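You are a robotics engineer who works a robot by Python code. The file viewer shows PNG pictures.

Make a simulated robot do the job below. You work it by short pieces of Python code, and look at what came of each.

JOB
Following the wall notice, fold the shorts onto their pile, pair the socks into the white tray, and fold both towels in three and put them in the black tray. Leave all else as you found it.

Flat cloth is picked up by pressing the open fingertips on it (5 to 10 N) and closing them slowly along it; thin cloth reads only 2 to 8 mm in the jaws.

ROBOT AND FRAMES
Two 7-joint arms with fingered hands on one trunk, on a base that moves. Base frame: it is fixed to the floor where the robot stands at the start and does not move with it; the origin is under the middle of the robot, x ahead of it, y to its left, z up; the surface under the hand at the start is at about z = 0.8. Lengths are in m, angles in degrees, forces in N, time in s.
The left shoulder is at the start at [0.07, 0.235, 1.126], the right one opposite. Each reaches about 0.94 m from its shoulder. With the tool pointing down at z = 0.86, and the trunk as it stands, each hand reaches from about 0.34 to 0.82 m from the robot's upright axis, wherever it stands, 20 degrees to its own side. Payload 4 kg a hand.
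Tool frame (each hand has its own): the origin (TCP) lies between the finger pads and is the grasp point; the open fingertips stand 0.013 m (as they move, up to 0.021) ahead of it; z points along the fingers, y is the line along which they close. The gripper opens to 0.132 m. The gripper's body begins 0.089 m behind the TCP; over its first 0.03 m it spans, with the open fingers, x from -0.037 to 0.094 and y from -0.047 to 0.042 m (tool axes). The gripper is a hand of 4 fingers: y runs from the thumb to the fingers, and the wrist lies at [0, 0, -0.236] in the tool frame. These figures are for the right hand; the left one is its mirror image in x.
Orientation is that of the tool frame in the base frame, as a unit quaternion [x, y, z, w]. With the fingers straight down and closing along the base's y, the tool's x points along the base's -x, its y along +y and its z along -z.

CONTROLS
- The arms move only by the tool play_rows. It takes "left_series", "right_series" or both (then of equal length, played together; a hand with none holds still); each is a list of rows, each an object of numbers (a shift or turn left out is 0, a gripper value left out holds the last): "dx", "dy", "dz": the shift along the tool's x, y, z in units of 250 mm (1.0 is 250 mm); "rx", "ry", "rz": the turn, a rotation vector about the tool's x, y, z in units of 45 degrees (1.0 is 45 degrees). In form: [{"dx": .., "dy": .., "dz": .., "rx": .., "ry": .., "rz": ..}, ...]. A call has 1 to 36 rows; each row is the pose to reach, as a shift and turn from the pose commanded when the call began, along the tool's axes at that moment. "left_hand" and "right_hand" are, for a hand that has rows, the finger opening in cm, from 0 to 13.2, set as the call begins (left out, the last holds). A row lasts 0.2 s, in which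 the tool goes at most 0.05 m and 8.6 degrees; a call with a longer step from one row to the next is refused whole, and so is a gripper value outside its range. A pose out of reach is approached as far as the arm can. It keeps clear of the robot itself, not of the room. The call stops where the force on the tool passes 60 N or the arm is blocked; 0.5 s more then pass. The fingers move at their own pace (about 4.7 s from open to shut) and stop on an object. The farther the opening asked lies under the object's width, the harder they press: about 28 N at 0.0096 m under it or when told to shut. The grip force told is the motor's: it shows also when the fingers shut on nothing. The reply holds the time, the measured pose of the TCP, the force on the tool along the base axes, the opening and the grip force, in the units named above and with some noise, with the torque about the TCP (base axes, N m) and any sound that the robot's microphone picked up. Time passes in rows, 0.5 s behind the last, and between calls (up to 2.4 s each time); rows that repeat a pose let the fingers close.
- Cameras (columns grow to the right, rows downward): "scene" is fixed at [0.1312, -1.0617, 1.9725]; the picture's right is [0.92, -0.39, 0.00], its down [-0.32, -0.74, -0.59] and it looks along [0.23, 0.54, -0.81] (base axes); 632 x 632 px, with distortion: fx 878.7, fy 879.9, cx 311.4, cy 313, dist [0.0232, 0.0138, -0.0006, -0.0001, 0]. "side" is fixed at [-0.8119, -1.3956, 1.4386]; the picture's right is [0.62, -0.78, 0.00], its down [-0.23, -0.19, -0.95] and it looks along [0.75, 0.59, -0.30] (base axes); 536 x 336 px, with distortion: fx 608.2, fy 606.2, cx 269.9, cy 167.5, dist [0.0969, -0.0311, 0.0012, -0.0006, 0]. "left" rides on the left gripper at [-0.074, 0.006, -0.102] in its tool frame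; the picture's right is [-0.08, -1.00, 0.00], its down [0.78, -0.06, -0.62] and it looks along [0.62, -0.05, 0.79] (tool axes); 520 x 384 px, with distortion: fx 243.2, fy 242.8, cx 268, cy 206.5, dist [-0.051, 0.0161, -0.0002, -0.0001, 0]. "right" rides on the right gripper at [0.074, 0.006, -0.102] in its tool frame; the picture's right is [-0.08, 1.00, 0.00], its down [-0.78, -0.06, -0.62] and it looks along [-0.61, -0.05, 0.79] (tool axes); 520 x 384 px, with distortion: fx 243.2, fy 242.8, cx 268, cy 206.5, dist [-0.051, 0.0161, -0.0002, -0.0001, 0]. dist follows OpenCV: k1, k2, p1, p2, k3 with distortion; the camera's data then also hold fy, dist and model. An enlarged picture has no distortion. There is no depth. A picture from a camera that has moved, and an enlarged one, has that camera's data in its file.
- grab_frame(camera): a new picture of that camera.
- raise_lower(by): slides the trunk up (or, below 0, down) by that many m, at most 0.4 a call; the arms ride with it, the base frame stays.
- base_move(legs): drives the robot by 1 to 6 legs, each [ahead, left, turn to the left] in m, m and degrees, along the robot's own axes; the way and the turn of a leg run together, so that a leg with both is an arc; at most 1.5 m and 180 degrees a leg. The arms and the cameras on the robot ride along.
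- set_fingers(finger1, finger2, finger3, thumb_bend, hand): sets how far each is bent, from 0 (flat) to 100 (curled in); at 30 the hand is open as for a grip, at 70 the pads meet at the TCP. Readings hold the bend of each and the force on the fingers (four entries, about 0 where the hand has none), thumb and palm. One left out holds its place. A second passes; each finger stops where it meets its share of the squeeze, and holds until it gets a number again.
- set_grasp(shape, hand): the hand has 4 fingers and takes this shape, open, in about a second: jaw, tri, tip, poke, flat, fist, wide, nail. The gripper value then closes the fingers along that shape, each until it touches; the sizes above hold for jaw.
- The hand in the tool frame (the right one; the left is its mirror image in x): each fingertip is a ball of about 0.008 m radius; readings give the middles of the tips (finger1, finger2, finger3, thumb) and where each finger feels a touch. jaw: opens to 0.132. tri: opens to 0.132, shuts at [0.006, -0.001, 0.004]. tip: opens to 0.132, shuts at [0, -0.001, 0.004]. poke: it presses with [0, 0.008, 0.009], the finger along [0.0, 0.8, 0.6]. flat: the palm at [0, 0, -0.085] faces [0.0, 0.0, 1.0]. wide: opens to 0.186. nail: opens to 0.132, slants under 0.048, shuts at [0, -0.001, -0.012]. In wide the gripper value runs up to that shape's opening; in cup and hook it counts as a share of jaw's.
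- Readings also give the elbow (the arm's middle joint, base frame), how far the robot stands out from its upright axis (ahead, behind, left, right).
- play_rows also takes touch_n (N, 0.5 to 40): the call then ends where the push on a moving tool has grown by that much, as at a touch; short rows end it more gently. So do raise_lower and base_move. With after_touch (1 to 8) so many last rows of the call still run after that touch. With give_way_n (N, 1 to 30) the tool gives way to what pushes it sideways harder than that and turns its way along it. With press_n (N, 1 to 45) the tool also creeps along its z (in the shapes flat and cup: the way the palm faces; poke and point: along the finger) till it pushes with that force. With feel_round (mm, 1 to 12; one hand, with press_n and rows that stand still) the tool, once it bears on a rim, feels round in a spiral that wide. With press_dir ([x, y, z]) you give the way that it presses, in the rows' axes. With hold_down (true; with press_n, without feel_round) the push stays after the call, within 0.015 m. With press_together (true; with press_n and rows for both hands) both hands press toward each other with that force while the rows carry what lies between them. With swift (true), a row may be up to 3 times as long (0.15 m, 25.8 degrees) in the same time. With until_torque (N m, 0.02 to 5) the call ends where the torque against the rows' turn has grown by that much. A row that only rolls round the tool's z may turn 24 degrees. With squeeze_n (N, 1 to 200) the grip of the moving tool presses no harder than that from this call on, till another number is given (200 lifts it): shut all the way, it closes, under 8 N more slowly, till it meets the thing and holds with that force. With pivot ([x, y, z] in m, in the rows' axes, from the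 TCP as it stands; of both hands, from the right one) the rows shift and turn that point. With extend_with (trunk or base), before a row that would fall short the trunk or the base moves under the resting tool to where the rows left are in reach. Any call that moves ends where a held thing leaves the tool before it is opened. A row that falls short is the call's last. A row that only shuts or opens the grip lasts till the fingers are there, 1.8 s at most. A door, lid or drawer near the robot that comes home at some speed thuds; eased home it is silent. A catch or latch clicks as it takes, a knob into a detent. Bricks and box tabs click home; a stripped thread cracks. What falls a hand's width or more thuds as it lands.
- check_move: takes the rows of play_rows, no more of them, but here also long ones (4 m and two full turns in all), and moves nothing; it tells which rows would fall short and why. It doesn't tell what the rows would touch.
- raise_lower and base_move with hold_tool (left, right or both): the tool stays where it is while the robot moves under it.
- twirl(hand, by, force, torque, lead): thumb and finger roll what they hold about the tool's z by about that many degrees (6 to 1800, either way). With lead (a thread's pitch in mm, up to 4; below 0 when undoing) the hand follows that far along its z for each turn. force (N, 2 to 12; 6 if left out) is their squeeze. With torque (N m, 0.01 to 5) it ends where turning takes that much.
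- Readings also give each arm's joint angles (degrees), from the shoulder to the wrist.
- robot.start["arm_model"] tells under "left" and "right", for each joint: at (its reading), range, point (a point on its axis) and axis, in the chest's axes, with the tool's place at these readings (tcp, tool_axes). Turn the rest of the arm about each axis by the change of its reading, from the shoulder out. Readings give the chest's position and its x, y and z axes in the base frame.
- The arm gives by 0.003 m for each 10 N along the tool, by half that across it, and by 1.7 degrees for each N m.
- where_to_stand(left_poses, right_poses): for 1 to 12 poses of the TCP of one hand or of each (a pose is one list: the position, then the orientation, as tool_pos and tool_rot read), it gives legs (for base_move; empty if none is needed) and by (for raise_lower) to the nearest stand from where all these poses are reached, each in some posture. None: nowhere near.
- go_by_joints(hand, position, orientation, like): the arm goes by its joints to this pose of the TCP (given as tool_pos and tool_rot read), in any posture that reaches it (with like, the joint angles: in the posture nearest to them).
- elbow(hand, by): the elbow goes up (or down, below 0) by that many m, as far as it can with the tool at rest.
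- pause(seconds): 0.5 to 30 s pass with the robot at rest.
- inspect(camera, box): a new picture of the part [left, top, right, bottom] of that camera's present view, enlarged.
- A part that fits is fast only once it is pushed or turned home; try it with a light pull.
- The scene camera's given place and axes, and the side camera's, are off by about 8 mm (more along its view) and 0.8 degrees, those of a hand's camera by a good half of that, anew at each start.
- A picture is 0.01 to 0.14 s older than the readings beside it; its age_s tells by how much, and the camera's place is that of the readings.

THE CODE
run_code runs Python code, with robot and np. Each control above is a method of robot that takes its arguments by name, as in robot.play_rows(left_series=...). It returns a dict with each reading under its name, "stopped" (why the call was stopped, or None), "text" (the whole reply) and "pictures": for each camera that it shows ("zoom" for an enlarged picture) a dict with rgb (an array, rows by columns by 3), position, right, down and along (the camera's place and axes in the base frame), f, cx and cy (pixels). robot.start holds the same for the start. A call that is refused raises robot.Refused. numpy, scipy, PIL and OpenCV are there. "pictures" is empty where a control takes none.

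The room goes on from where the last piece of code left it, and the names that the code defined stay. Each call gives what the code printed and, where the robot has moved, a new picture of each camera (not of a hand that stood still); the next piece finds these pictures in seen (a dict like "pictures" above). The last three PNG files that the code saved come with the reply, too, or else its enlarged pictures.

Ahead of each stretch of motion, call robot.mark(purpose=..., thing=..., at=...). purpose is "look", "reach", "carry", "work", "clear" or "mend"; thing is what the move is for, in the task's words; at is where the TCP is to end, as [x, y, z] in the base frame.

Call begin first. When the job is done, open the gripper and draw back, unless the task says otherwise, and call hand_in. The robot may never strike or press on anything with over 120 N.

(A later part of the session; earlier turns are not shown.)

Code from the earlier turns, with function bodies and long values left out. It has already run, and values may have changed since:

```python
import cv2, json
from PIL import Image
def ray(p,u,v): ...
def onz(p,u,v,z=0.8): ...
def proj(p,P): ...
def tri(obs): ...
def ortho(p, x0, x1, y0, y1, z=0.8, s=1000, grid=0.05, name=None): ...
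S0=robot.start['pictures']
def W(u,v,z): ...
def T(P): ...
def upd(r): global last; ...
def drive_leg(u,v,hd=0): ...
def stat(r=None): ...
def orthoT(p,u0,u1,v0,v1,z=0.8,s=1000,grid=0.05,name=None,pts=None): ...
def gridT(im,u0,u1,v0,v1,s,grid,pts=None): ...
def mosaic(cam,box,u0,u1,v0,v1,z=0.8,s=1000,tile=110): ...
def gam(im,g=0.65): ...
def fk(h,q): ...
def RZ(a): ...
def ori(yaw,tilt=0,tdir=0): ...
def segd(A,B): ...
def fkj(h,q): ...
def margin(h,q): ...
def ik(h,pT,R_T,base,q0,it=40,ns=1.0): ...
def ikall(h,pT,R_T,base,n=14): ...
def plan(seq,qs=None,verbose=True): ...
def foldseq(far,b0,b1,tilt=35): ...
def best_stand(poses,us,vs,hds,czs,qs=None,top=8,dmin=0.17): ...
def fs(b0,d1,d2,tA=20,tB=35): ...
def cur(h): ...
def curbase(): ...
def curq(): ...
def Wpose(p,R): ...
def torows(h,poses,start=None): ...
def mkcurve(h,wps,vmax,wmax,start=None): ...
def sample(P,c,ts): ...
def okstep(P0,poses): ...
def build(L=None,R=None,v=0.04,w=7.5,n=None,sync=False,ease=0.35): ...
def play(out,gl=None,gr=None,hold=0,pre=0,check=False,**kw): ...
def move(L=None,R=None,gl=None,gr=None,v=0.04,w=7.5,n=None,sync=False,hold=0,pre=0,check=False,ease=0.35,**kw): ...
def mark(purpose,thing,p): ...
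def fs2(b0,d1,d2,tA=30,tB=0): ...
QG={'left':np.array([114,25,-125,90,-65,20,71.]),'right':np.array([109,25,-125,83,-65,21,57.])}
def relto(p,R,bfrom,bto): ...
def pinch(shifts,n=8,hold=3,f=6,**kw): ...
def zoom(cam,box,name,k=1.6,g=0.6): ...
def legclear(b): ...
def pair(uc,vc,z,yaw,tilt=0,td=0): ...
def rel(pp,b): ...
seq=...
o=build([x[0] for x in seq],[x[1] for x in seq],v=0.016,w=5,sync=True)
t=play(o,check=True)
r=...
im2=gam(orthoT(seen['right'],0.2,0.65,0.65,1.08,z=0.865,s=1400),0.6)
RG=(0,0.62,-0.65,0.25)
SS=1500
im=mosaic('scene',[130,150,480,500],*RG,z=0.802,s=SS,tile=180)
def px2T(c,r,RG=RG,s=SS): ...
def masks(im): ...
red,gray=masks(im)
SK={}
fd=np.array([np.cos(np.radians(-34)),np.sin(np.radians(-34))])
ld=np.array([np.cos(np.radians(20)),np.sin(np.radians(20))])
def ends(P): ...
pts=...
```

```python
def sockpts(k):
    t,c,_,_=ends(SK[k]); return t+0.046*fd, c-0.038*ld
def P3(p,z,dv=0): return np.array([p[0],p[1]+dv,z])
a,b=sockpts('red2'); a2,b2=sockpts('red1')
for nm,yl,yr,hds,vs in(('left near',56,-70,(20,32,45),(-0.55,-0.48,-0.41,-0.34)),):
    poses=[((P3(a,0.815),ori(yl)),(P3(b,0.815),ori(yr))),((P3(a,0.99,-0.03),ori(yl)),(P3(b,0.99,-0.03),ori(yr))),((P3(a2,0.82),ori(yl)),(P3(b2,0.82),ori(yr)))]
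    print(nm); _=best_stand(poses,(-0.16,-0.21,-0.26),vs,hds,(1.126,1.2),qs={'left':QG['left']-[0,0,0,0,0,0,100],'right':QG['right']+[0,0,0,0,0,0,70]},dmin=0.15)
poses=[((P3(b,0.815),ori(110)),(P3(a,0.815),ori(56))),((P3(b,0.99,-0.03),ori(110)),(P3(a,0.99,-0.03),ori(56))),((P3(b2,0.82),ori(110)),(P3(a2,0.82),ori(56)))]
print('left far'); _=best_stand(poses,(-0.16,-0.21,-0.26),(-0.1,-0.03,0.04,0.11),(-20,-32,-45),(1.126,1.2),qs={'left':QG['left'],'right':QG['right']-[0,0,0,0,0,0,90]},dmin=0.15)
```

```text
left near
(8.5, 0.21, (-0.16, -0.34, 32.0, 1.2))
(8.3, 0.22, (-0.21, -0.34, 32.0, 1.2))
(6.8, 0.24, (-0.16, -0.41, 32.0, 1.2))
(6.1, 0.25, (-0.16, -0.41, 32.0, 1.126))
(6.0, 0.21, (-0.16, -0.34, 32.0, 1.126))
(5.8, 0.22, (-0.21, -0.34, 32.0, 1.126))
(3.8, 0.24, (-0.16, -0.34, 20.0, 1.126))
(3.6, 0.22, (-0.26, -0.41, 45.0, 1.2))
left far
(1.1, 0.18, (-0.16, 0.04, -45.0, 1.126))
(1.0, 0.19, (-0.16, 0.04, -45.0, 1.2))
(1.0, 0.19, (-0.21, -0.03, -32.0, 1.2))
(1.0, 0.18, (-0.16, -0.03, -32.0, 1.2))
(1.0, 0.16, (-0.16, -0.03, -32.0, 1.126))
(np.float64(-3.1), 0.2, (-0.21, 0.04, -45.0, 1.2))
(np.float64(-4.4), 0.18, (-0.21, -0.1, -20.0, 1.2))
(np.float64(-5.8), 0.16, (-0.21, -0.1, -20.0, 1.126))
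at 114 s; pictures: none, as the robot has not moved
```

```python
mark('reach','socks',P3(a,0.86))
r=upd(robot.base_move(legs=[drive_leg(-0.195,-0.345,32)])); stat(r)
YL,YR=56,110
def sockpath(a,b,a2,b2):
    da=a2-a; db=b2-b; out=[]
    for s,z in((0,0.85),(-0.07,0.90),(-0.1,0.96),(0.2,0.985),(0.52,0.955),(0.75,0.91),(0.92,0.86),(1,0.83)):
        pa=a+da*s; pb=b+db*s; d=(pb-pa)/np.linalg.norm(pb-pa)
        out.append(((P3(pa,z),ori(YL)),(P3(pb,z),ori(YR))))
    return out
seq=[((P3(a,0.87),ori(YL)),(P3(b,0.87),ori(YR))),((P3(a,0.815),ori(YL)),(P3(b,0.815),ori(YR)))]+sockpath(a,b,a2,b2)
print(move([x[0] for x in seq],[x[1] for x in seq],check=True,sync=True).split('fingertips')[0])
```

```text
t 119.2 stopped: None
left T [ 0.2225 -0.0797  0.989 ] F [-0.1, -0.1, 0.2] gap 0.0328 grip 0.0 J [132.5, 2.9, -114.7, 93.0, -70.5, 38.1, 48.3] ff [0.0, 0.1, 0.1, 0.0, 0.1, 0.0]
right T [ 0.4072 -0.0987  0.9888] F [0.1, 0.0, 0.0] gap 0.0322 grip 0.0 J [124.0, 11.6, -125.0, 67.2, -72.7, 41.1, -88.9] ff [0.0, 0.1, 0.0, 0.1, 0.0, 0.0]
robot T [-0.2057 -0.3464] hd 32.35 chest z 1.1269
every row is in reach
left
at 119 s; pictures: scene, right, left, side
```

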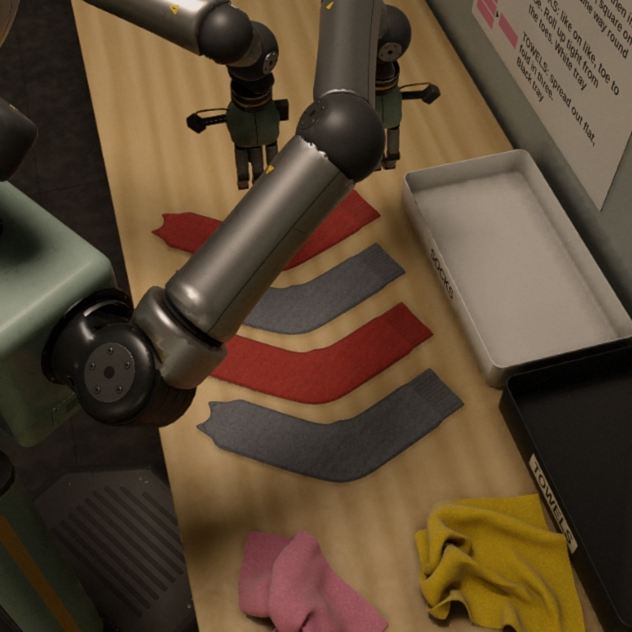

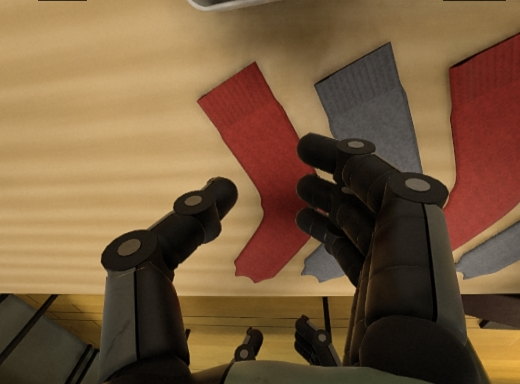

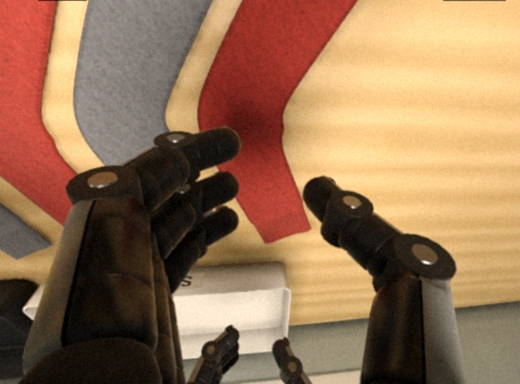

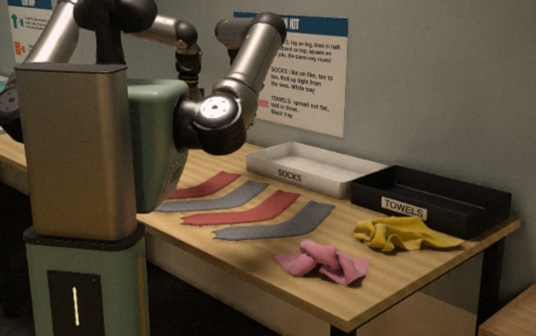

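```python
def shut(r): 
    return {h:round(float(np.hypot(*(np.array(r[h+'_fingertips'][1])-r[h+'_fingertips'][3])[1:])),4) for h in('left','right')}
mark('reach','socks',P3(a,0.815))
L=[(P3(a,0.875),ori(YL)),(P3(a,0.83),ori(YL))]; R=[(P3(b,0.89),ori(YR)),(P3(b,0.83),ori(YR))]
r=move(L,R,gl=3.8,gr=3.8,sync=True,v=0.035)
r=move([(P3(a,0.82),ori(YL))],[(P3(b,0.82),ori(YR))],v=0.01)
r=play({'left':[cur('left')]*5,'right':[cur('right')]*5},press_n=7); stat(r)
zoom('left',[130,60,400,260],'a.png',1,0.8);zoom('right',[130,60,400,260],'b.png',1,0.8)
```

```text
t 127.3 stopped: None
left T [ 0.0973 -0.2799  0.8173] F [0.6, 0.3, 7.4] gap 0.038 grip 0.0 J [127.0, -15.6, -114.2, 117.4, -43.5, 16.9, -23.6] ff [0.0, 0.0, 0.0, 0.0, 0.1, 0.1]
right T [ 0.3949 -0.3235  0.8154] F [1.3, -1.1, 7.5] gap 0.0386 grip 0.1 J [115.5, 47.0, -126.4, 103.9, -69.5, 12.4, -23.8] ff [0.1, 0.1, 0.0, 0.0, 0.0, 0.0]
robot T [-0.2058 -0.3464] hd 32.35 chest z 1.1264
at 127 s; pictures: scene, right, left, side, a.png, b.png
```

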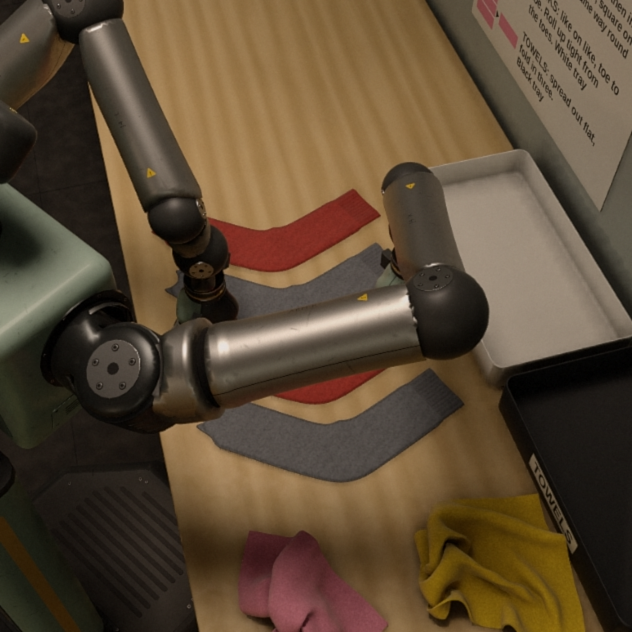

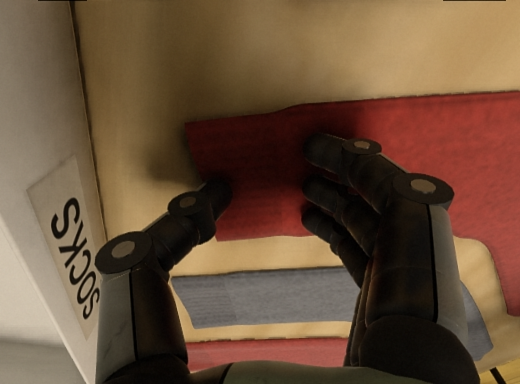

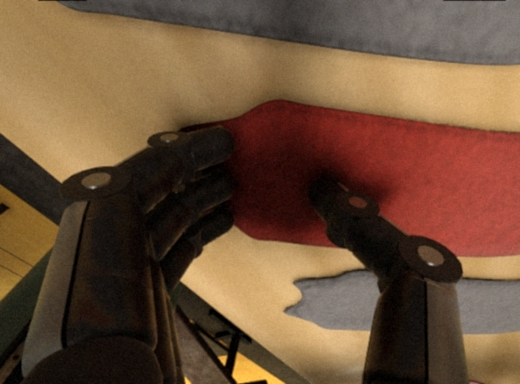

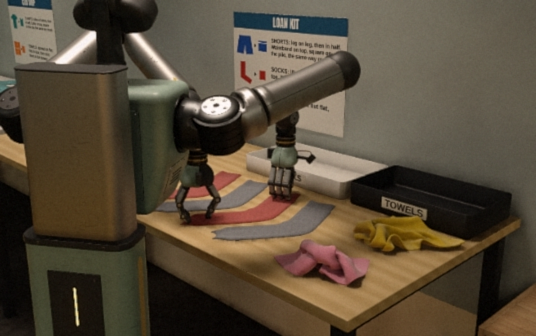

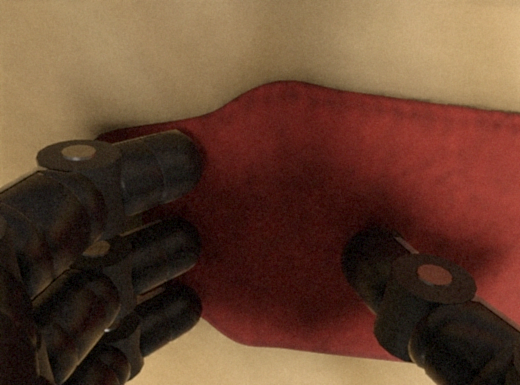

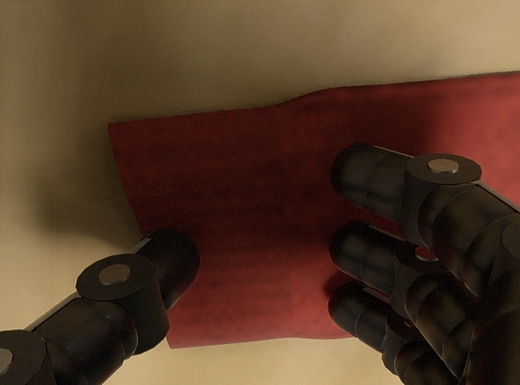

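```python
mark('work','socks',P3(a+0.014*fd,0.816))
r=pinch({'left':P3(0.014*fd,0),'right':P3(-0.014*ld,0)},n=7,hold=2,f=7,squeeze_n=12); stat(r); print(shut(r))
zoom('left',[130,60,400,260],'a.png',1,0.7);zoom('right',[130,60,400,260],'b.png',1,0.7)
ga,gb=cur('left')[0][:2],cur('right')[0][:2]; off=np.array([0.005,0.2685])
seq=sockpath(ga,gb,ga+off,gb+off)
if min(shut(r).values())>0.0165:
    mark('carry','socks',seq[2][0][0])
    r=move([x[0] for x in seq[:3]],[x[1] for x in seq[:3]],sync=True,v=0.022); stat(r); print(shut(r))
zoom('side',[130,130,340,260],'c.png',1.8,0.7)
```

```text
t 129.6 stopped: None
left T [ 0.1091 -0.2882  0.8181] F [0.0, 0.0, 5.7] gap 0.0 grip 12.1 J [126.8, -17.1, -114.1, 114.3, -43.8, 18.7, -24.6] ff [0.0, 0.0, 0.0, 0.1, 0.0, 0.0]
right T [ 0.3815 -0.3278  0.816 ] F [-0.3, 0.3, 8.5] gap 0.0 grip 11.1 J [116.0, 48.5, -126.0, 107.4, -69.9, 11.2, -22.0] ff [0.0, 0.0, 0.0, 0.0, 0.0, 0.1]
robot T [-0.2058 -0.3464] hd 32.35 chest z 1.1263
{'left': 0.0192, 'right': 0.0199}
t 132.7 stopped: None
left T [ 0.1078 -0.3149  0.9574] F [0.4, 0.1, 0.5] gap 0.0 grip 11.8 J [140.0, -11.0, -99.4, 111.5, -50.5, 37.4, -24.7] ff [0.1, 0.1, 0.1, 0.1, 0.0, 0.0]
right T [ 0.3815 -0.3549  0.9564] F [0.0, 0.0, -0.2] gap 0.0 grip 12.3 J [138.0, 49.0, -130.4, 108.6, -79.4, 27.3, -26.7] ff [0.0, 0.1, 0.0, 0.0, 0.1, 0.0]
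robot T [-0.2058 -0.3464] hd 32.35 chest z 1.1267
{'left': 0.0187, 'right': 0.0177}
at 133 s; pictures: scene, right, left, side, a.png, b.png, c.png
```

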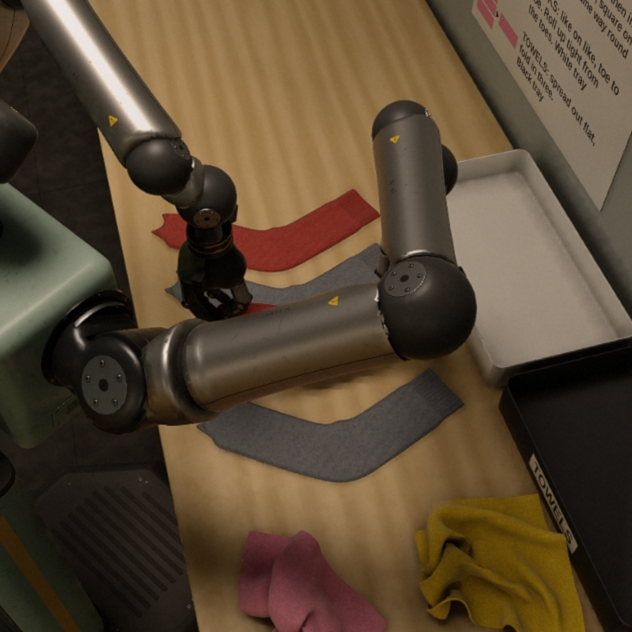

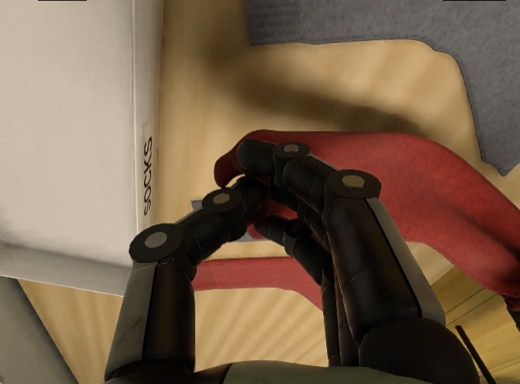

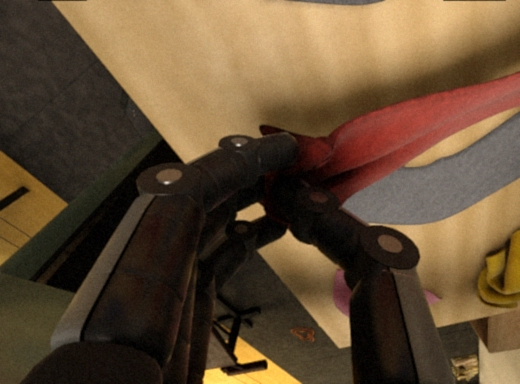

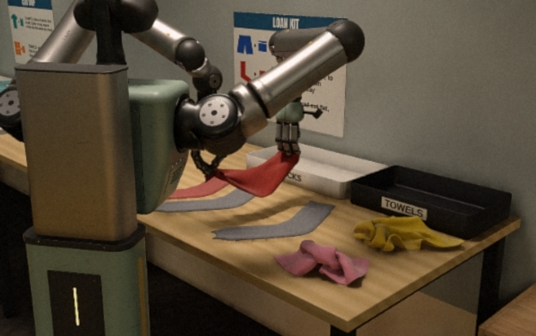

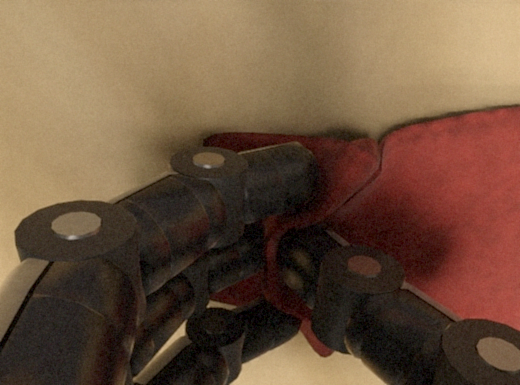

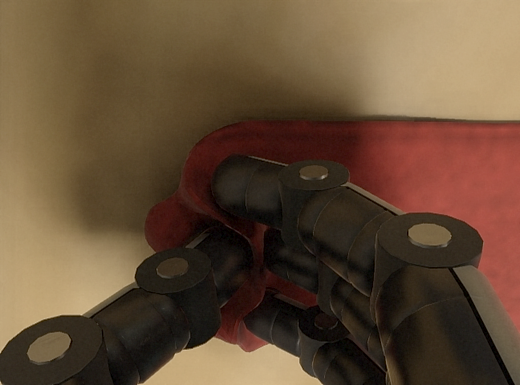

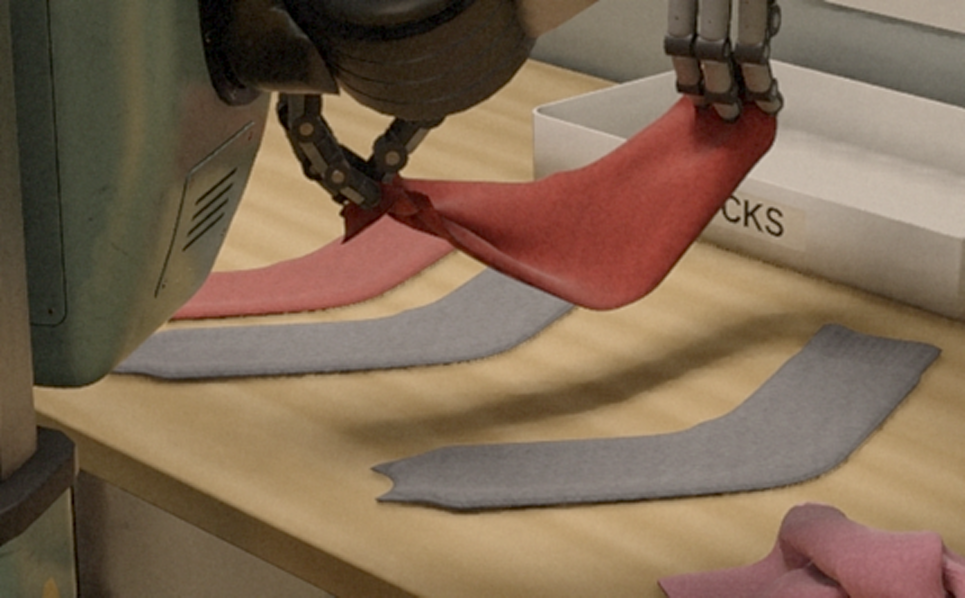

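```python
def laypath(ga,gb,off):
    return [((P3(ga+off*s,z),ori(YL)),(P3(gb+off*s,z),ori(YR))) for s,z in((0.25,0.96),(0.58,0.94),(0.79,0.903),(0.935,0.858),(1.0,0.827))]
seq=laypath(ga,gb,off)
mark('carry','socks',seq[-1][0][0])
r=move([x[0] for x in seq],[x[1] for x in seq],sync=True,v=0.022); stat(r); print(shut(r))
def sceneT(name,RG=(0,0.55,-0.35,0.2),z=0.806,s=1600,pts=None,g=0.8):
    c=proj(seen['scene'] if 'scene' in seen else S0['scene'],[W(u,v,z) for u in RG[:2] for v in RG[2:]])
    box=[max(0,c[:,0].min()),max(0,c[:,1].min()),min(632,c[:,0].max()),min(632,c[:,1].max())]
    im=mosaic('scene',box,*RG,z=z,s=s,tile=170)
    Image.fromarray(gridT(gam(im,g),*RG,s,0.05,pts)).save(name); return im
sceneT('a.png');
```

```text
t 137.0 stopped: None
left T [ 0.1138 -0.0201  0.827 ] F [-0.1, 0.3, 0.3] gap 0.0 grip 11.9 J [122.0, 21.0, -126.7, 119.6, -55.2, 14.4, -62.7] ff [0.1, 0.0, 0.0, 0.0, 0.1, 0.0]
right T [ 0.3874 -0.0597  0.8262] F [0.1, 0.1, 0.0] gap 0.0 grip 12.2 J [107.4, 2.7, -127.6, 60.8, -65.5, 32.1, -18.1] ff [0.0, 0.0, 0.1, 0.0, 0.1, 0.0]
robot T [-0.2058 -0.3464] hd 32.35 chest z 1.127
{'left': 0.0187, 'right': 0.0177}
at 137 s; pictures: scene, right, left, side, a.png
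```

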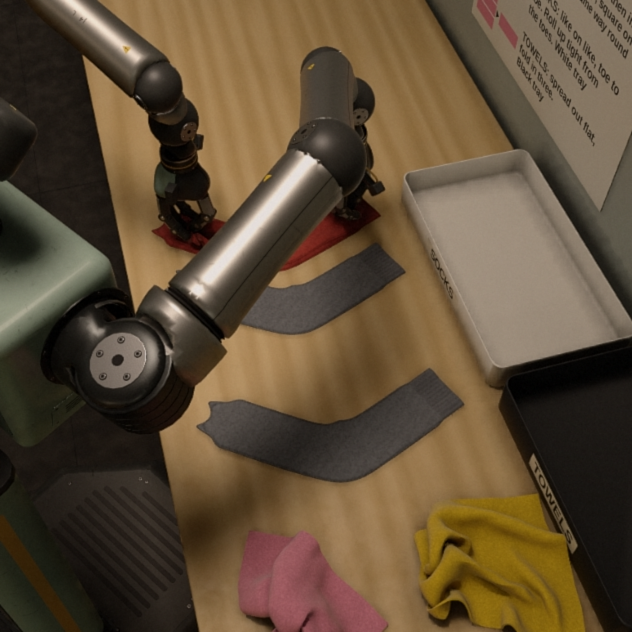

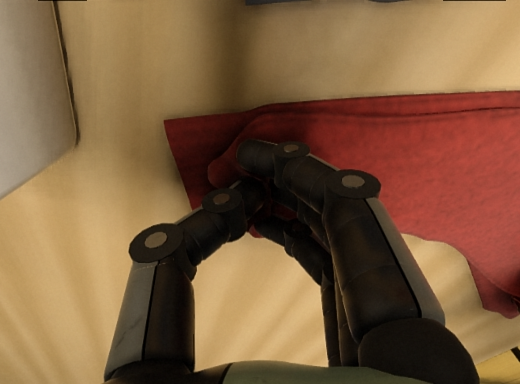

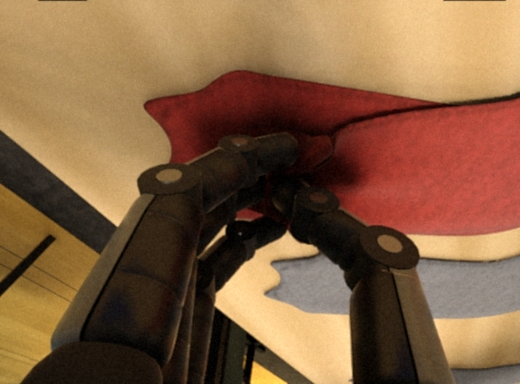

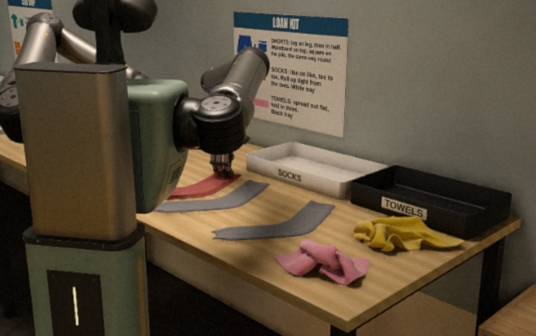

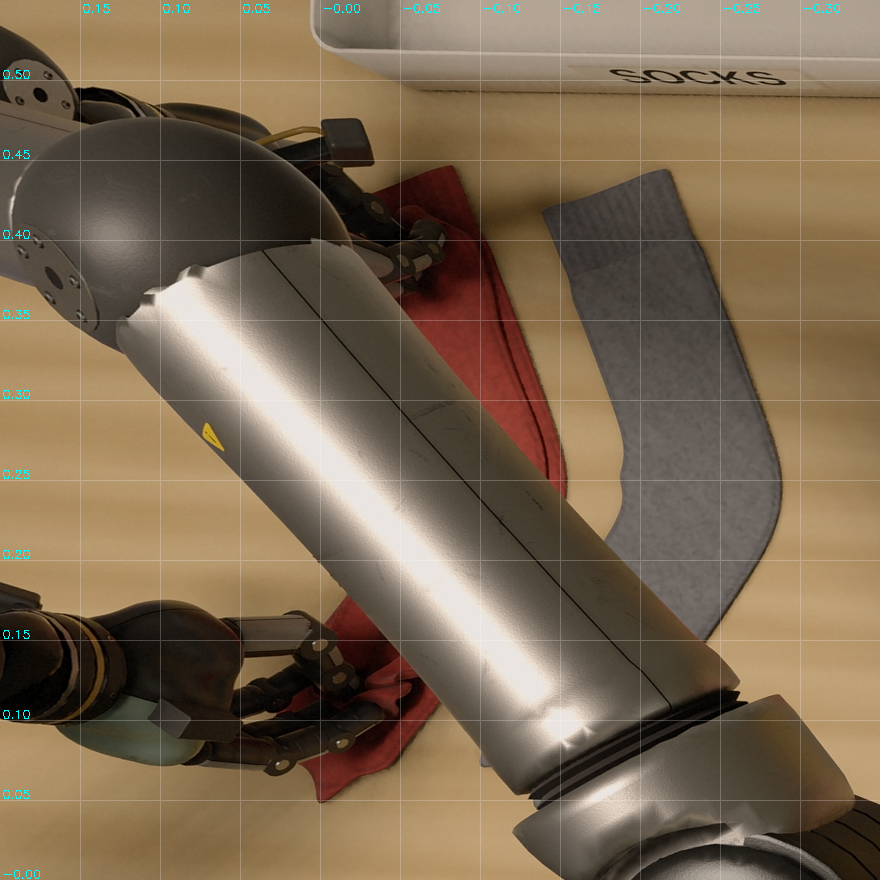

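```python
def unpinch(shifts,gap=4.2,f=2.5,n=8,zs=None):
    mv={h:[(P3(cur(h)[0],zs[h]),cur(h)[1])] for h in shifts}
    move(mv.get('left'),mv.get('right'),v=0.006)
    out={}
    for h,d in shifts.items():
        p,R=cur(h); out[h]=[(p+np.array(d)*min(1,(i+1)/n),R) for i in range(n+1)]
    return play(out,gl=gap,gr=gap,press_n=f)
mark('clear','socks',P3(a2,0.82))
r=unpinch({'left':P3(-0.016*fd,0),'right':P3(0.016*ld,0)},zs={'left':0.820,'right':0.819}); stat(r)
ga2,gb2=cur('left')[0][:2],cur('right')[0][:2]
r=move([(P3(ga2,0.85),ori(YL)),(P3(ga2,0.89,-0.05),ori(YL))],[(P3(gb2,0.85),ori(YR)),(P3(gb2,0.89,-0.05),ori(YR))],sync=True,v=0.03); stat(r)
zoom('left',[60,0,460,300],'a.png',1.6,0.7);zoom('right',[60,60,460,360],'b.png',1.6,0.7)
```

```text
t 140.3 stopped: None
left T [ 0.0999 -0.0114  0.8177] F [1.0, 0.1, 1.8] gap 0.0428 grip 0.2 J [121.5, 23.2, -128.0, 121.6, -54.9, 12.1, -63.5] ff [0.1, 0.0, 0.1, 0.0, 0.0, 0.0]
right T [ 0.402  -0.0542  0.8183] F [-0.6, -0.6, 3.6] gap 0.042 grip 0.0 J [105.5, 0.0, -130.4, 53.9, -65.0, 35.4, -21.3] ff [0.1, 0.1, 0.0, 0.1, 0.0, 0.0]
robot T [-0.2058 -0.3464] hd 32.35 chest z 1.127
t 141.8 stopped: None
left T [ 0.1005 -0.0603  0.8891] F [0.1, 0.5, 0.1] gap 0.0418 grip 0.1 J [128.7, 20.4, -119.3, 124.1, -58.0, 22.4, -55.8] ff [0.0, 0.0, 0.0, 0.0, 0.0, 0.1]
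right T [ 0.4016 -0.1034  0.8884] F [0.3, 0.2, 0.0] gap 0.0422 grip 0.0 J [114.9, 10.7, -125.7, 69.1, -69.5, 33.2, -20.8] ff [0.1, 0.0, 0.1, 0.1, 0.0, 0.0]
robot T [-0.2058 -0.3464] hd 32.35 chest z 1.1274
at 142 s; pictures: scene, right, left, side, a.png, b.png
```

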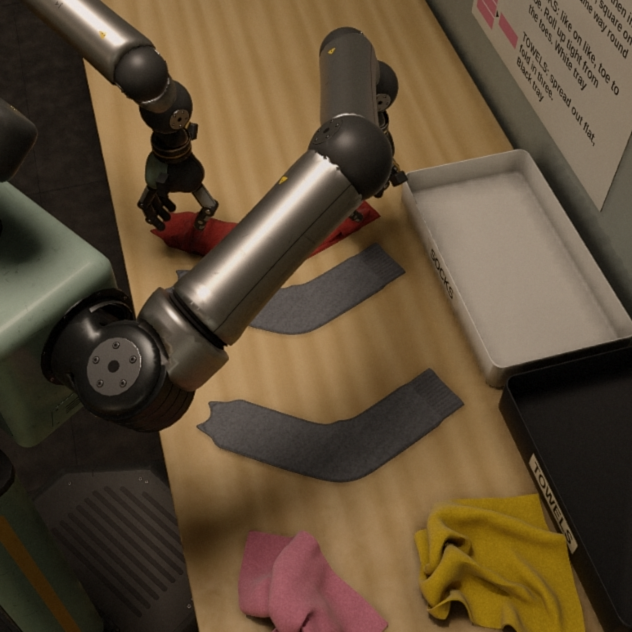

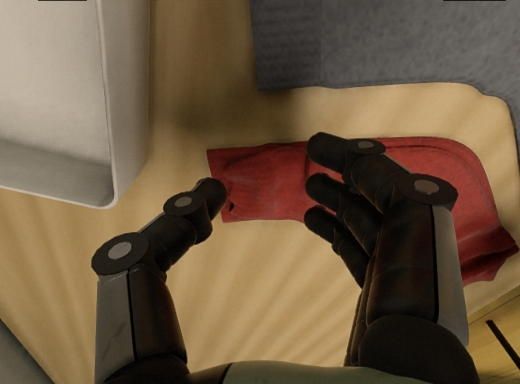

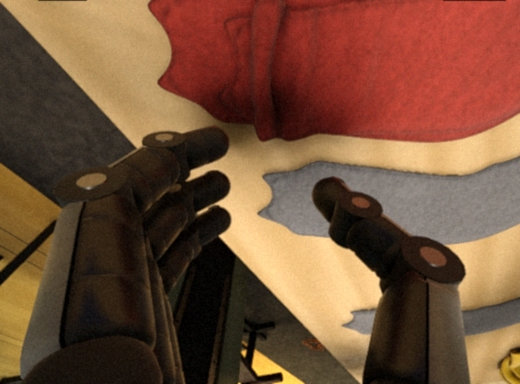

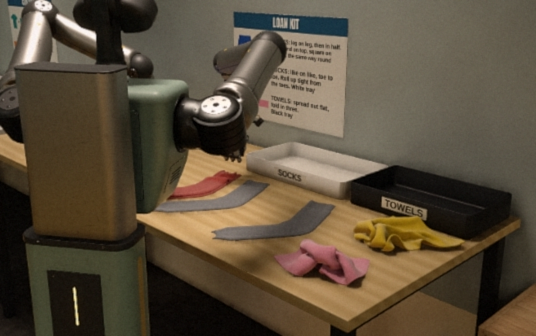

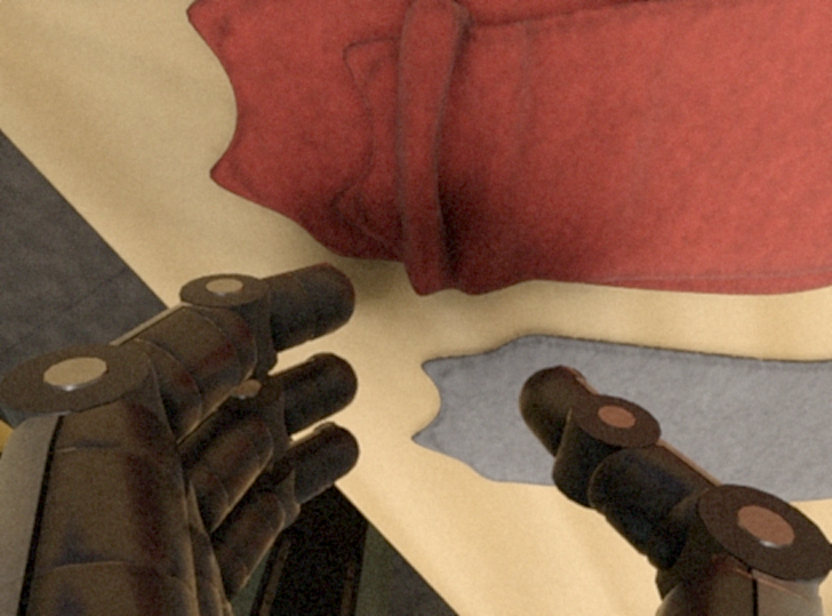

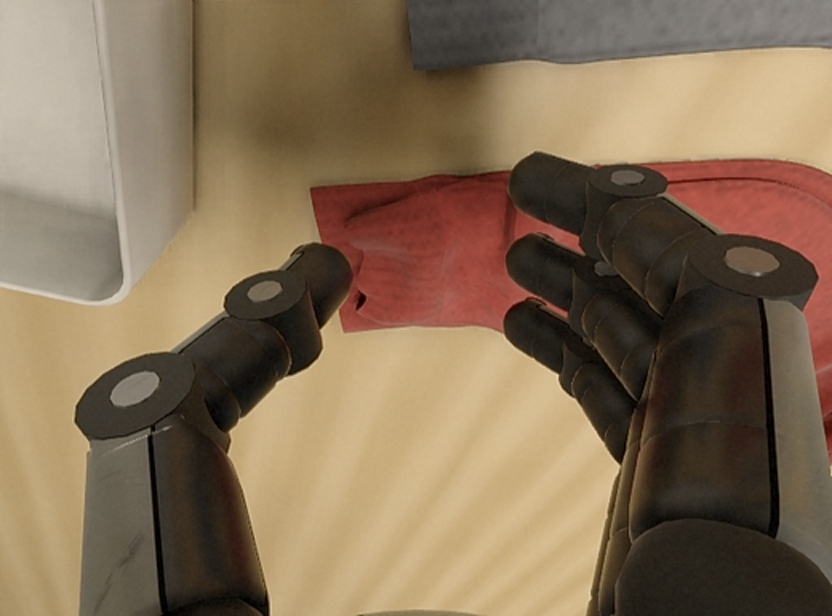

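```python
t,c,_,_=ends(SK['gray2']); a=t+0.056*fd; b=c-0.040*ld; off=np.array([0.0046,0.2688])
mark('reach','socks',P3(a,0.815))
r=upd(robot.base_move(legs=[drive_leg(-0.206,-0.482,32.3)])); stat(r)
L=[(P3(a,0.86),ori(YL)),(P3(a,0.83),ori(YL))]; R=[(P3(b,0.865),ori(YR)),(P3(b,0.83),ori(YR))]
r=move(L,R,gl=3.8,gr=3.8,sync=True,v=0.035)
r=move([(P3(a,0.82),ori(YL))],[(P3(b,0.82),ori(YR))],v=0.01)
r=play({'left':[cur('left')]*5,'right':[cur('right')]*5},press_n=7); stat(r)
zoom('left',[130,60,400,260],'a.png',1,0.8);zoom('right',[130,60,400,260],'b.png',1,0.8)
```

```text
t 143.6 stopped: None
left T [ 0.0969 -0.1947  0.8901] F [0.0, 0.1, 0.3] gap 0.0418 grip 0.1 J [128.9, 20.4, -119.4, 124.3, -57.8, 22.2, -55.6] ff [0.0, 0.0, 0.0, 0.0, 0.1, 0.0]
right T [ 0.3983 -0.2395  0.8899] F [0.2, 0.1, 0.2] gap 0.0422 grip 0.0 J [114.9, 10.8, -125.7, 69.2, -69.6, 33.2, -20.8] ff [0.1, 0.0, 0.0, 0.1, 0.1, 0.0]
robot T [-0.2097 -0.4735] hd 31.95 chest z 1.1276
t 148.8 stopped: None
left T [ 0.1049 -0.4201  0.8171] F [-0.3, 0.5, 8.6] gap 0.038 grip 0.2 J [119.0, -14.8, -109.4, 113.5, -54.6, 15.2, -27.6] ff [0.0, 0.0, 0.1, 0.0, 0.0, 0.0]
right T [ 0.3896 -0.4585  0.8155] F [0.6, -1.2, 7.5] gap 0.0388 grip 0.0 J [118.1, 46.3, -130.7, 105.0, -66.1, 13.3, -22.8] ff [0.1, 0.0, 0.0, 0.1, 0.0, 0.0]
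robot T [-0.2097 -0.4736] hd 31.95 chest z 1.1284
at 149 s; pictures: scene, right, left, side, a.png, b.png
```

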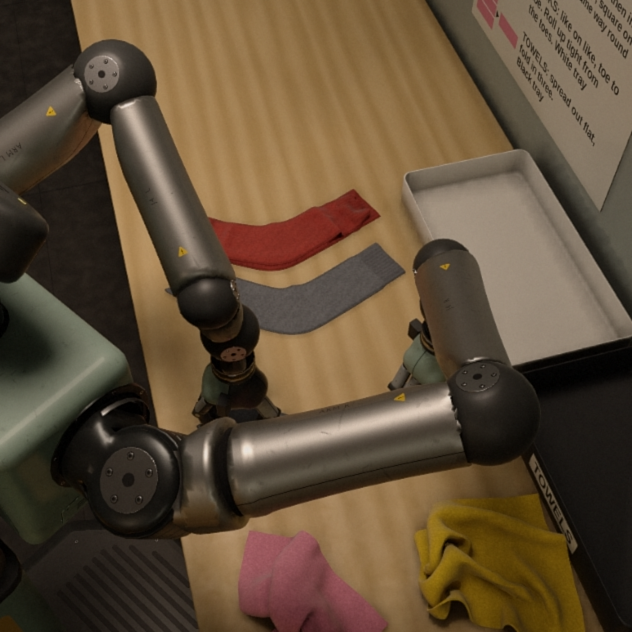

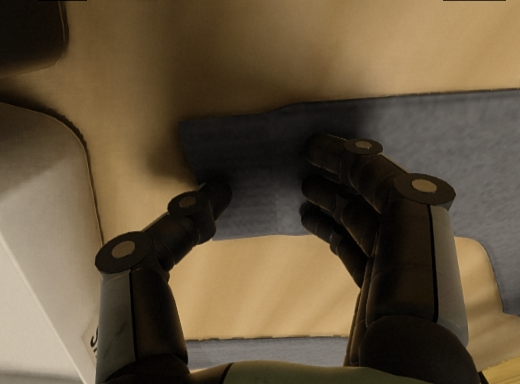

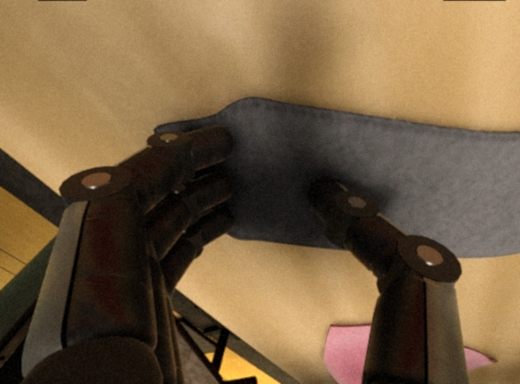

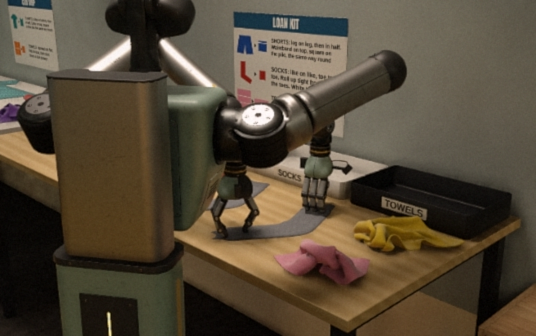

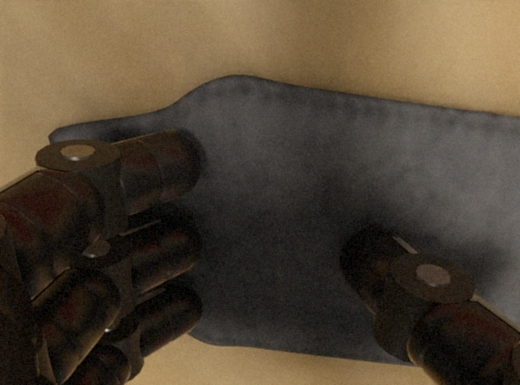

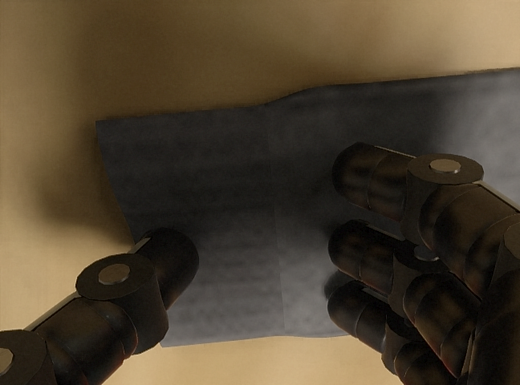

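```python
mark('work','socks',P3(a+0.014*fd,0.816))
r=pinch({'left':P3(0.014*fd,0),'right':P3(-0.014*ld,0)},n=7,hold=2,f=7,squeeze_n=12); print(shut(r))
ga,gb=cur('left')[0][:2],cur('right')[0][:2]
seq=[((P3(ga+off*s,z),ori(YL)),(P3(gb+off*s,z),ori(YR))) for s,z in((0.0,0.85),(0.06,0.91),(0.28,0.95),(0.58,0.94),(0.79,0.903),(0.935,0.858))]
seq.append(((P3(ga+off-0.004*fd+[0,0.003],0.826),ori(YL)),(P3(gb+off+0.004*ld,0.826),ori(YR))))
if min(shut(r).values())>0.0165:
    mark('carry','socks',seq[-1][0][0])
    r=move([x[0] for x in seq],[x[1] for x in seq],sync=True,v=0.024); stat(r); print(shut(r))
```

```text
{'left': 0.0174, 'right': 0.0202}
t 156.2 stopped: None
left T [ 0.1162 -0.1535  0.8241] F [0.2, -0.3, 0.6] gap 0.0 grip 12.0 J [120.0, 20.7, -125.1, 117.9, -57.3, 14.1, -63.3] ff [0.0, 0.0, 0.0, 0.0, 0.1, 0.0]
right T [ 0.3839 -0.1935  0.8201] F [-0.2, 0.5, 1.1] gap 0.0 grip 11.6 J [107.0, 2.6, -128.2, 60.8, -64.6, 32.1, -18.3] ff [0.0, 0.0, 0.0, 0.0, 0.1, 0.1]
robot T [-0.2097 -0.4735] hd 31.95 chest z 1.1276
{'left': 0.0167, 'right': 0.0173}
at 156 s; pictures: scene, right, left, side
```

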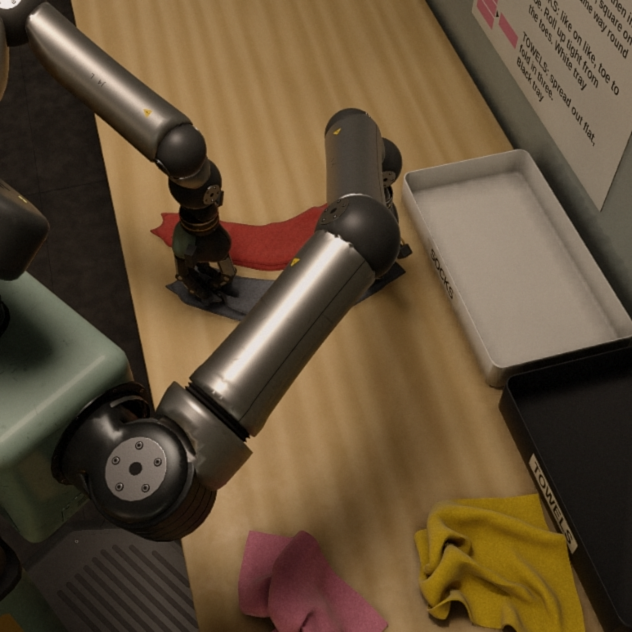

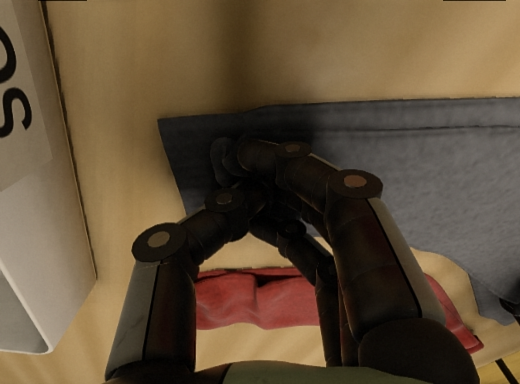

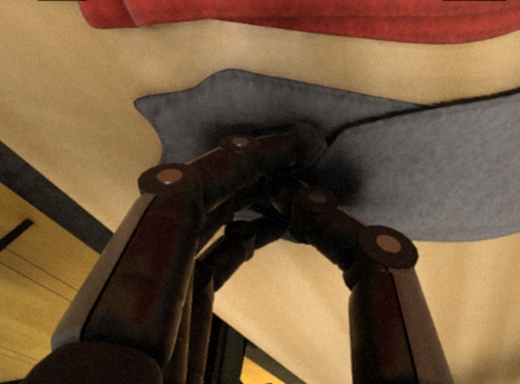

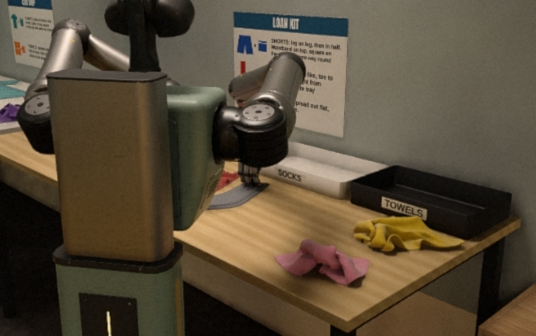

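```python
mark('clear','socks',P3(a+off,0.89))
r=unpinch({'left':P3(-0.02*fd,0),'right':P3(0.018*ld,0)},zs={'left':0.8172,'right':0.817},f=4,gap=4.6,n=9); stat(r)
ga2,gb2=cur('left')[0][:2],cur('right')[0][:2]
r=move([(P3(ga2,0.85),ori(YL)),(P3(ga2,0.90,0.02),ori(YL))],[(P3(gb2,0.86),ori(YR)),(P3(gb2+[-0.08,-0.12],0.93),ori(YR-30))],sync=True,v=0.03); stat(r)
zoom('left',[60,0,460,300],'a.png',1.6,0.7)
sceneT('b.png');
```

```text
t 159.7 stopped: None
left T [ 0.1    -0.1429  0.817 ] F [1.4, -0.4, 3.1] gap 0.0452 grip 0.2 J [120.5, 23.6, -127.2, 120.4, -55.8, 12.5, -64.4] ff [0.0, 0.0, 0.1, 0.0, 0.1, 0.0]
right T [ 0.3991 -0.1881  0.8182] F [-1.5, -0.4, 4.4] gap 0.0432 grip 0.2 J [105.5, -0.3, -131.2, 53.5, -64.5, 36.2, -21.8] ff [0.1, 0.1, 0.0, 0.0, 0.1, 0.0]
robot T [-0.2097 -0.4736] hd 31.95 chest z 1.1272
t 162.3 stopped: None
left T [ 0.0998 -0.1233  0.8988] F [-0.2, 0.2, 0.4] gap 0.046 grip 0.0 J [130.1, 27.6, -123.7, 120.5, -61.6, 23.4, -68.1] ff [0.1, 0.0, 0.0, 0.0, 0.0, 0.0]
right T [ 0.32   -0.3081  0.9282] F [0.1, 0.2, 0.0] gap 0.0444 grip 0.0 J [124.3, 25.0, -119.3, 99.4, -71.5, 27.9, 23.2] ff [0.0, 0.1, 0.1, 0.1, 0.0, 0.0]
robot T [-0.2097 -0.4735] hd 31.95 chest z 1.1272
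at 162 s; pictures: scene, right, left, side, a.png, b.png
```

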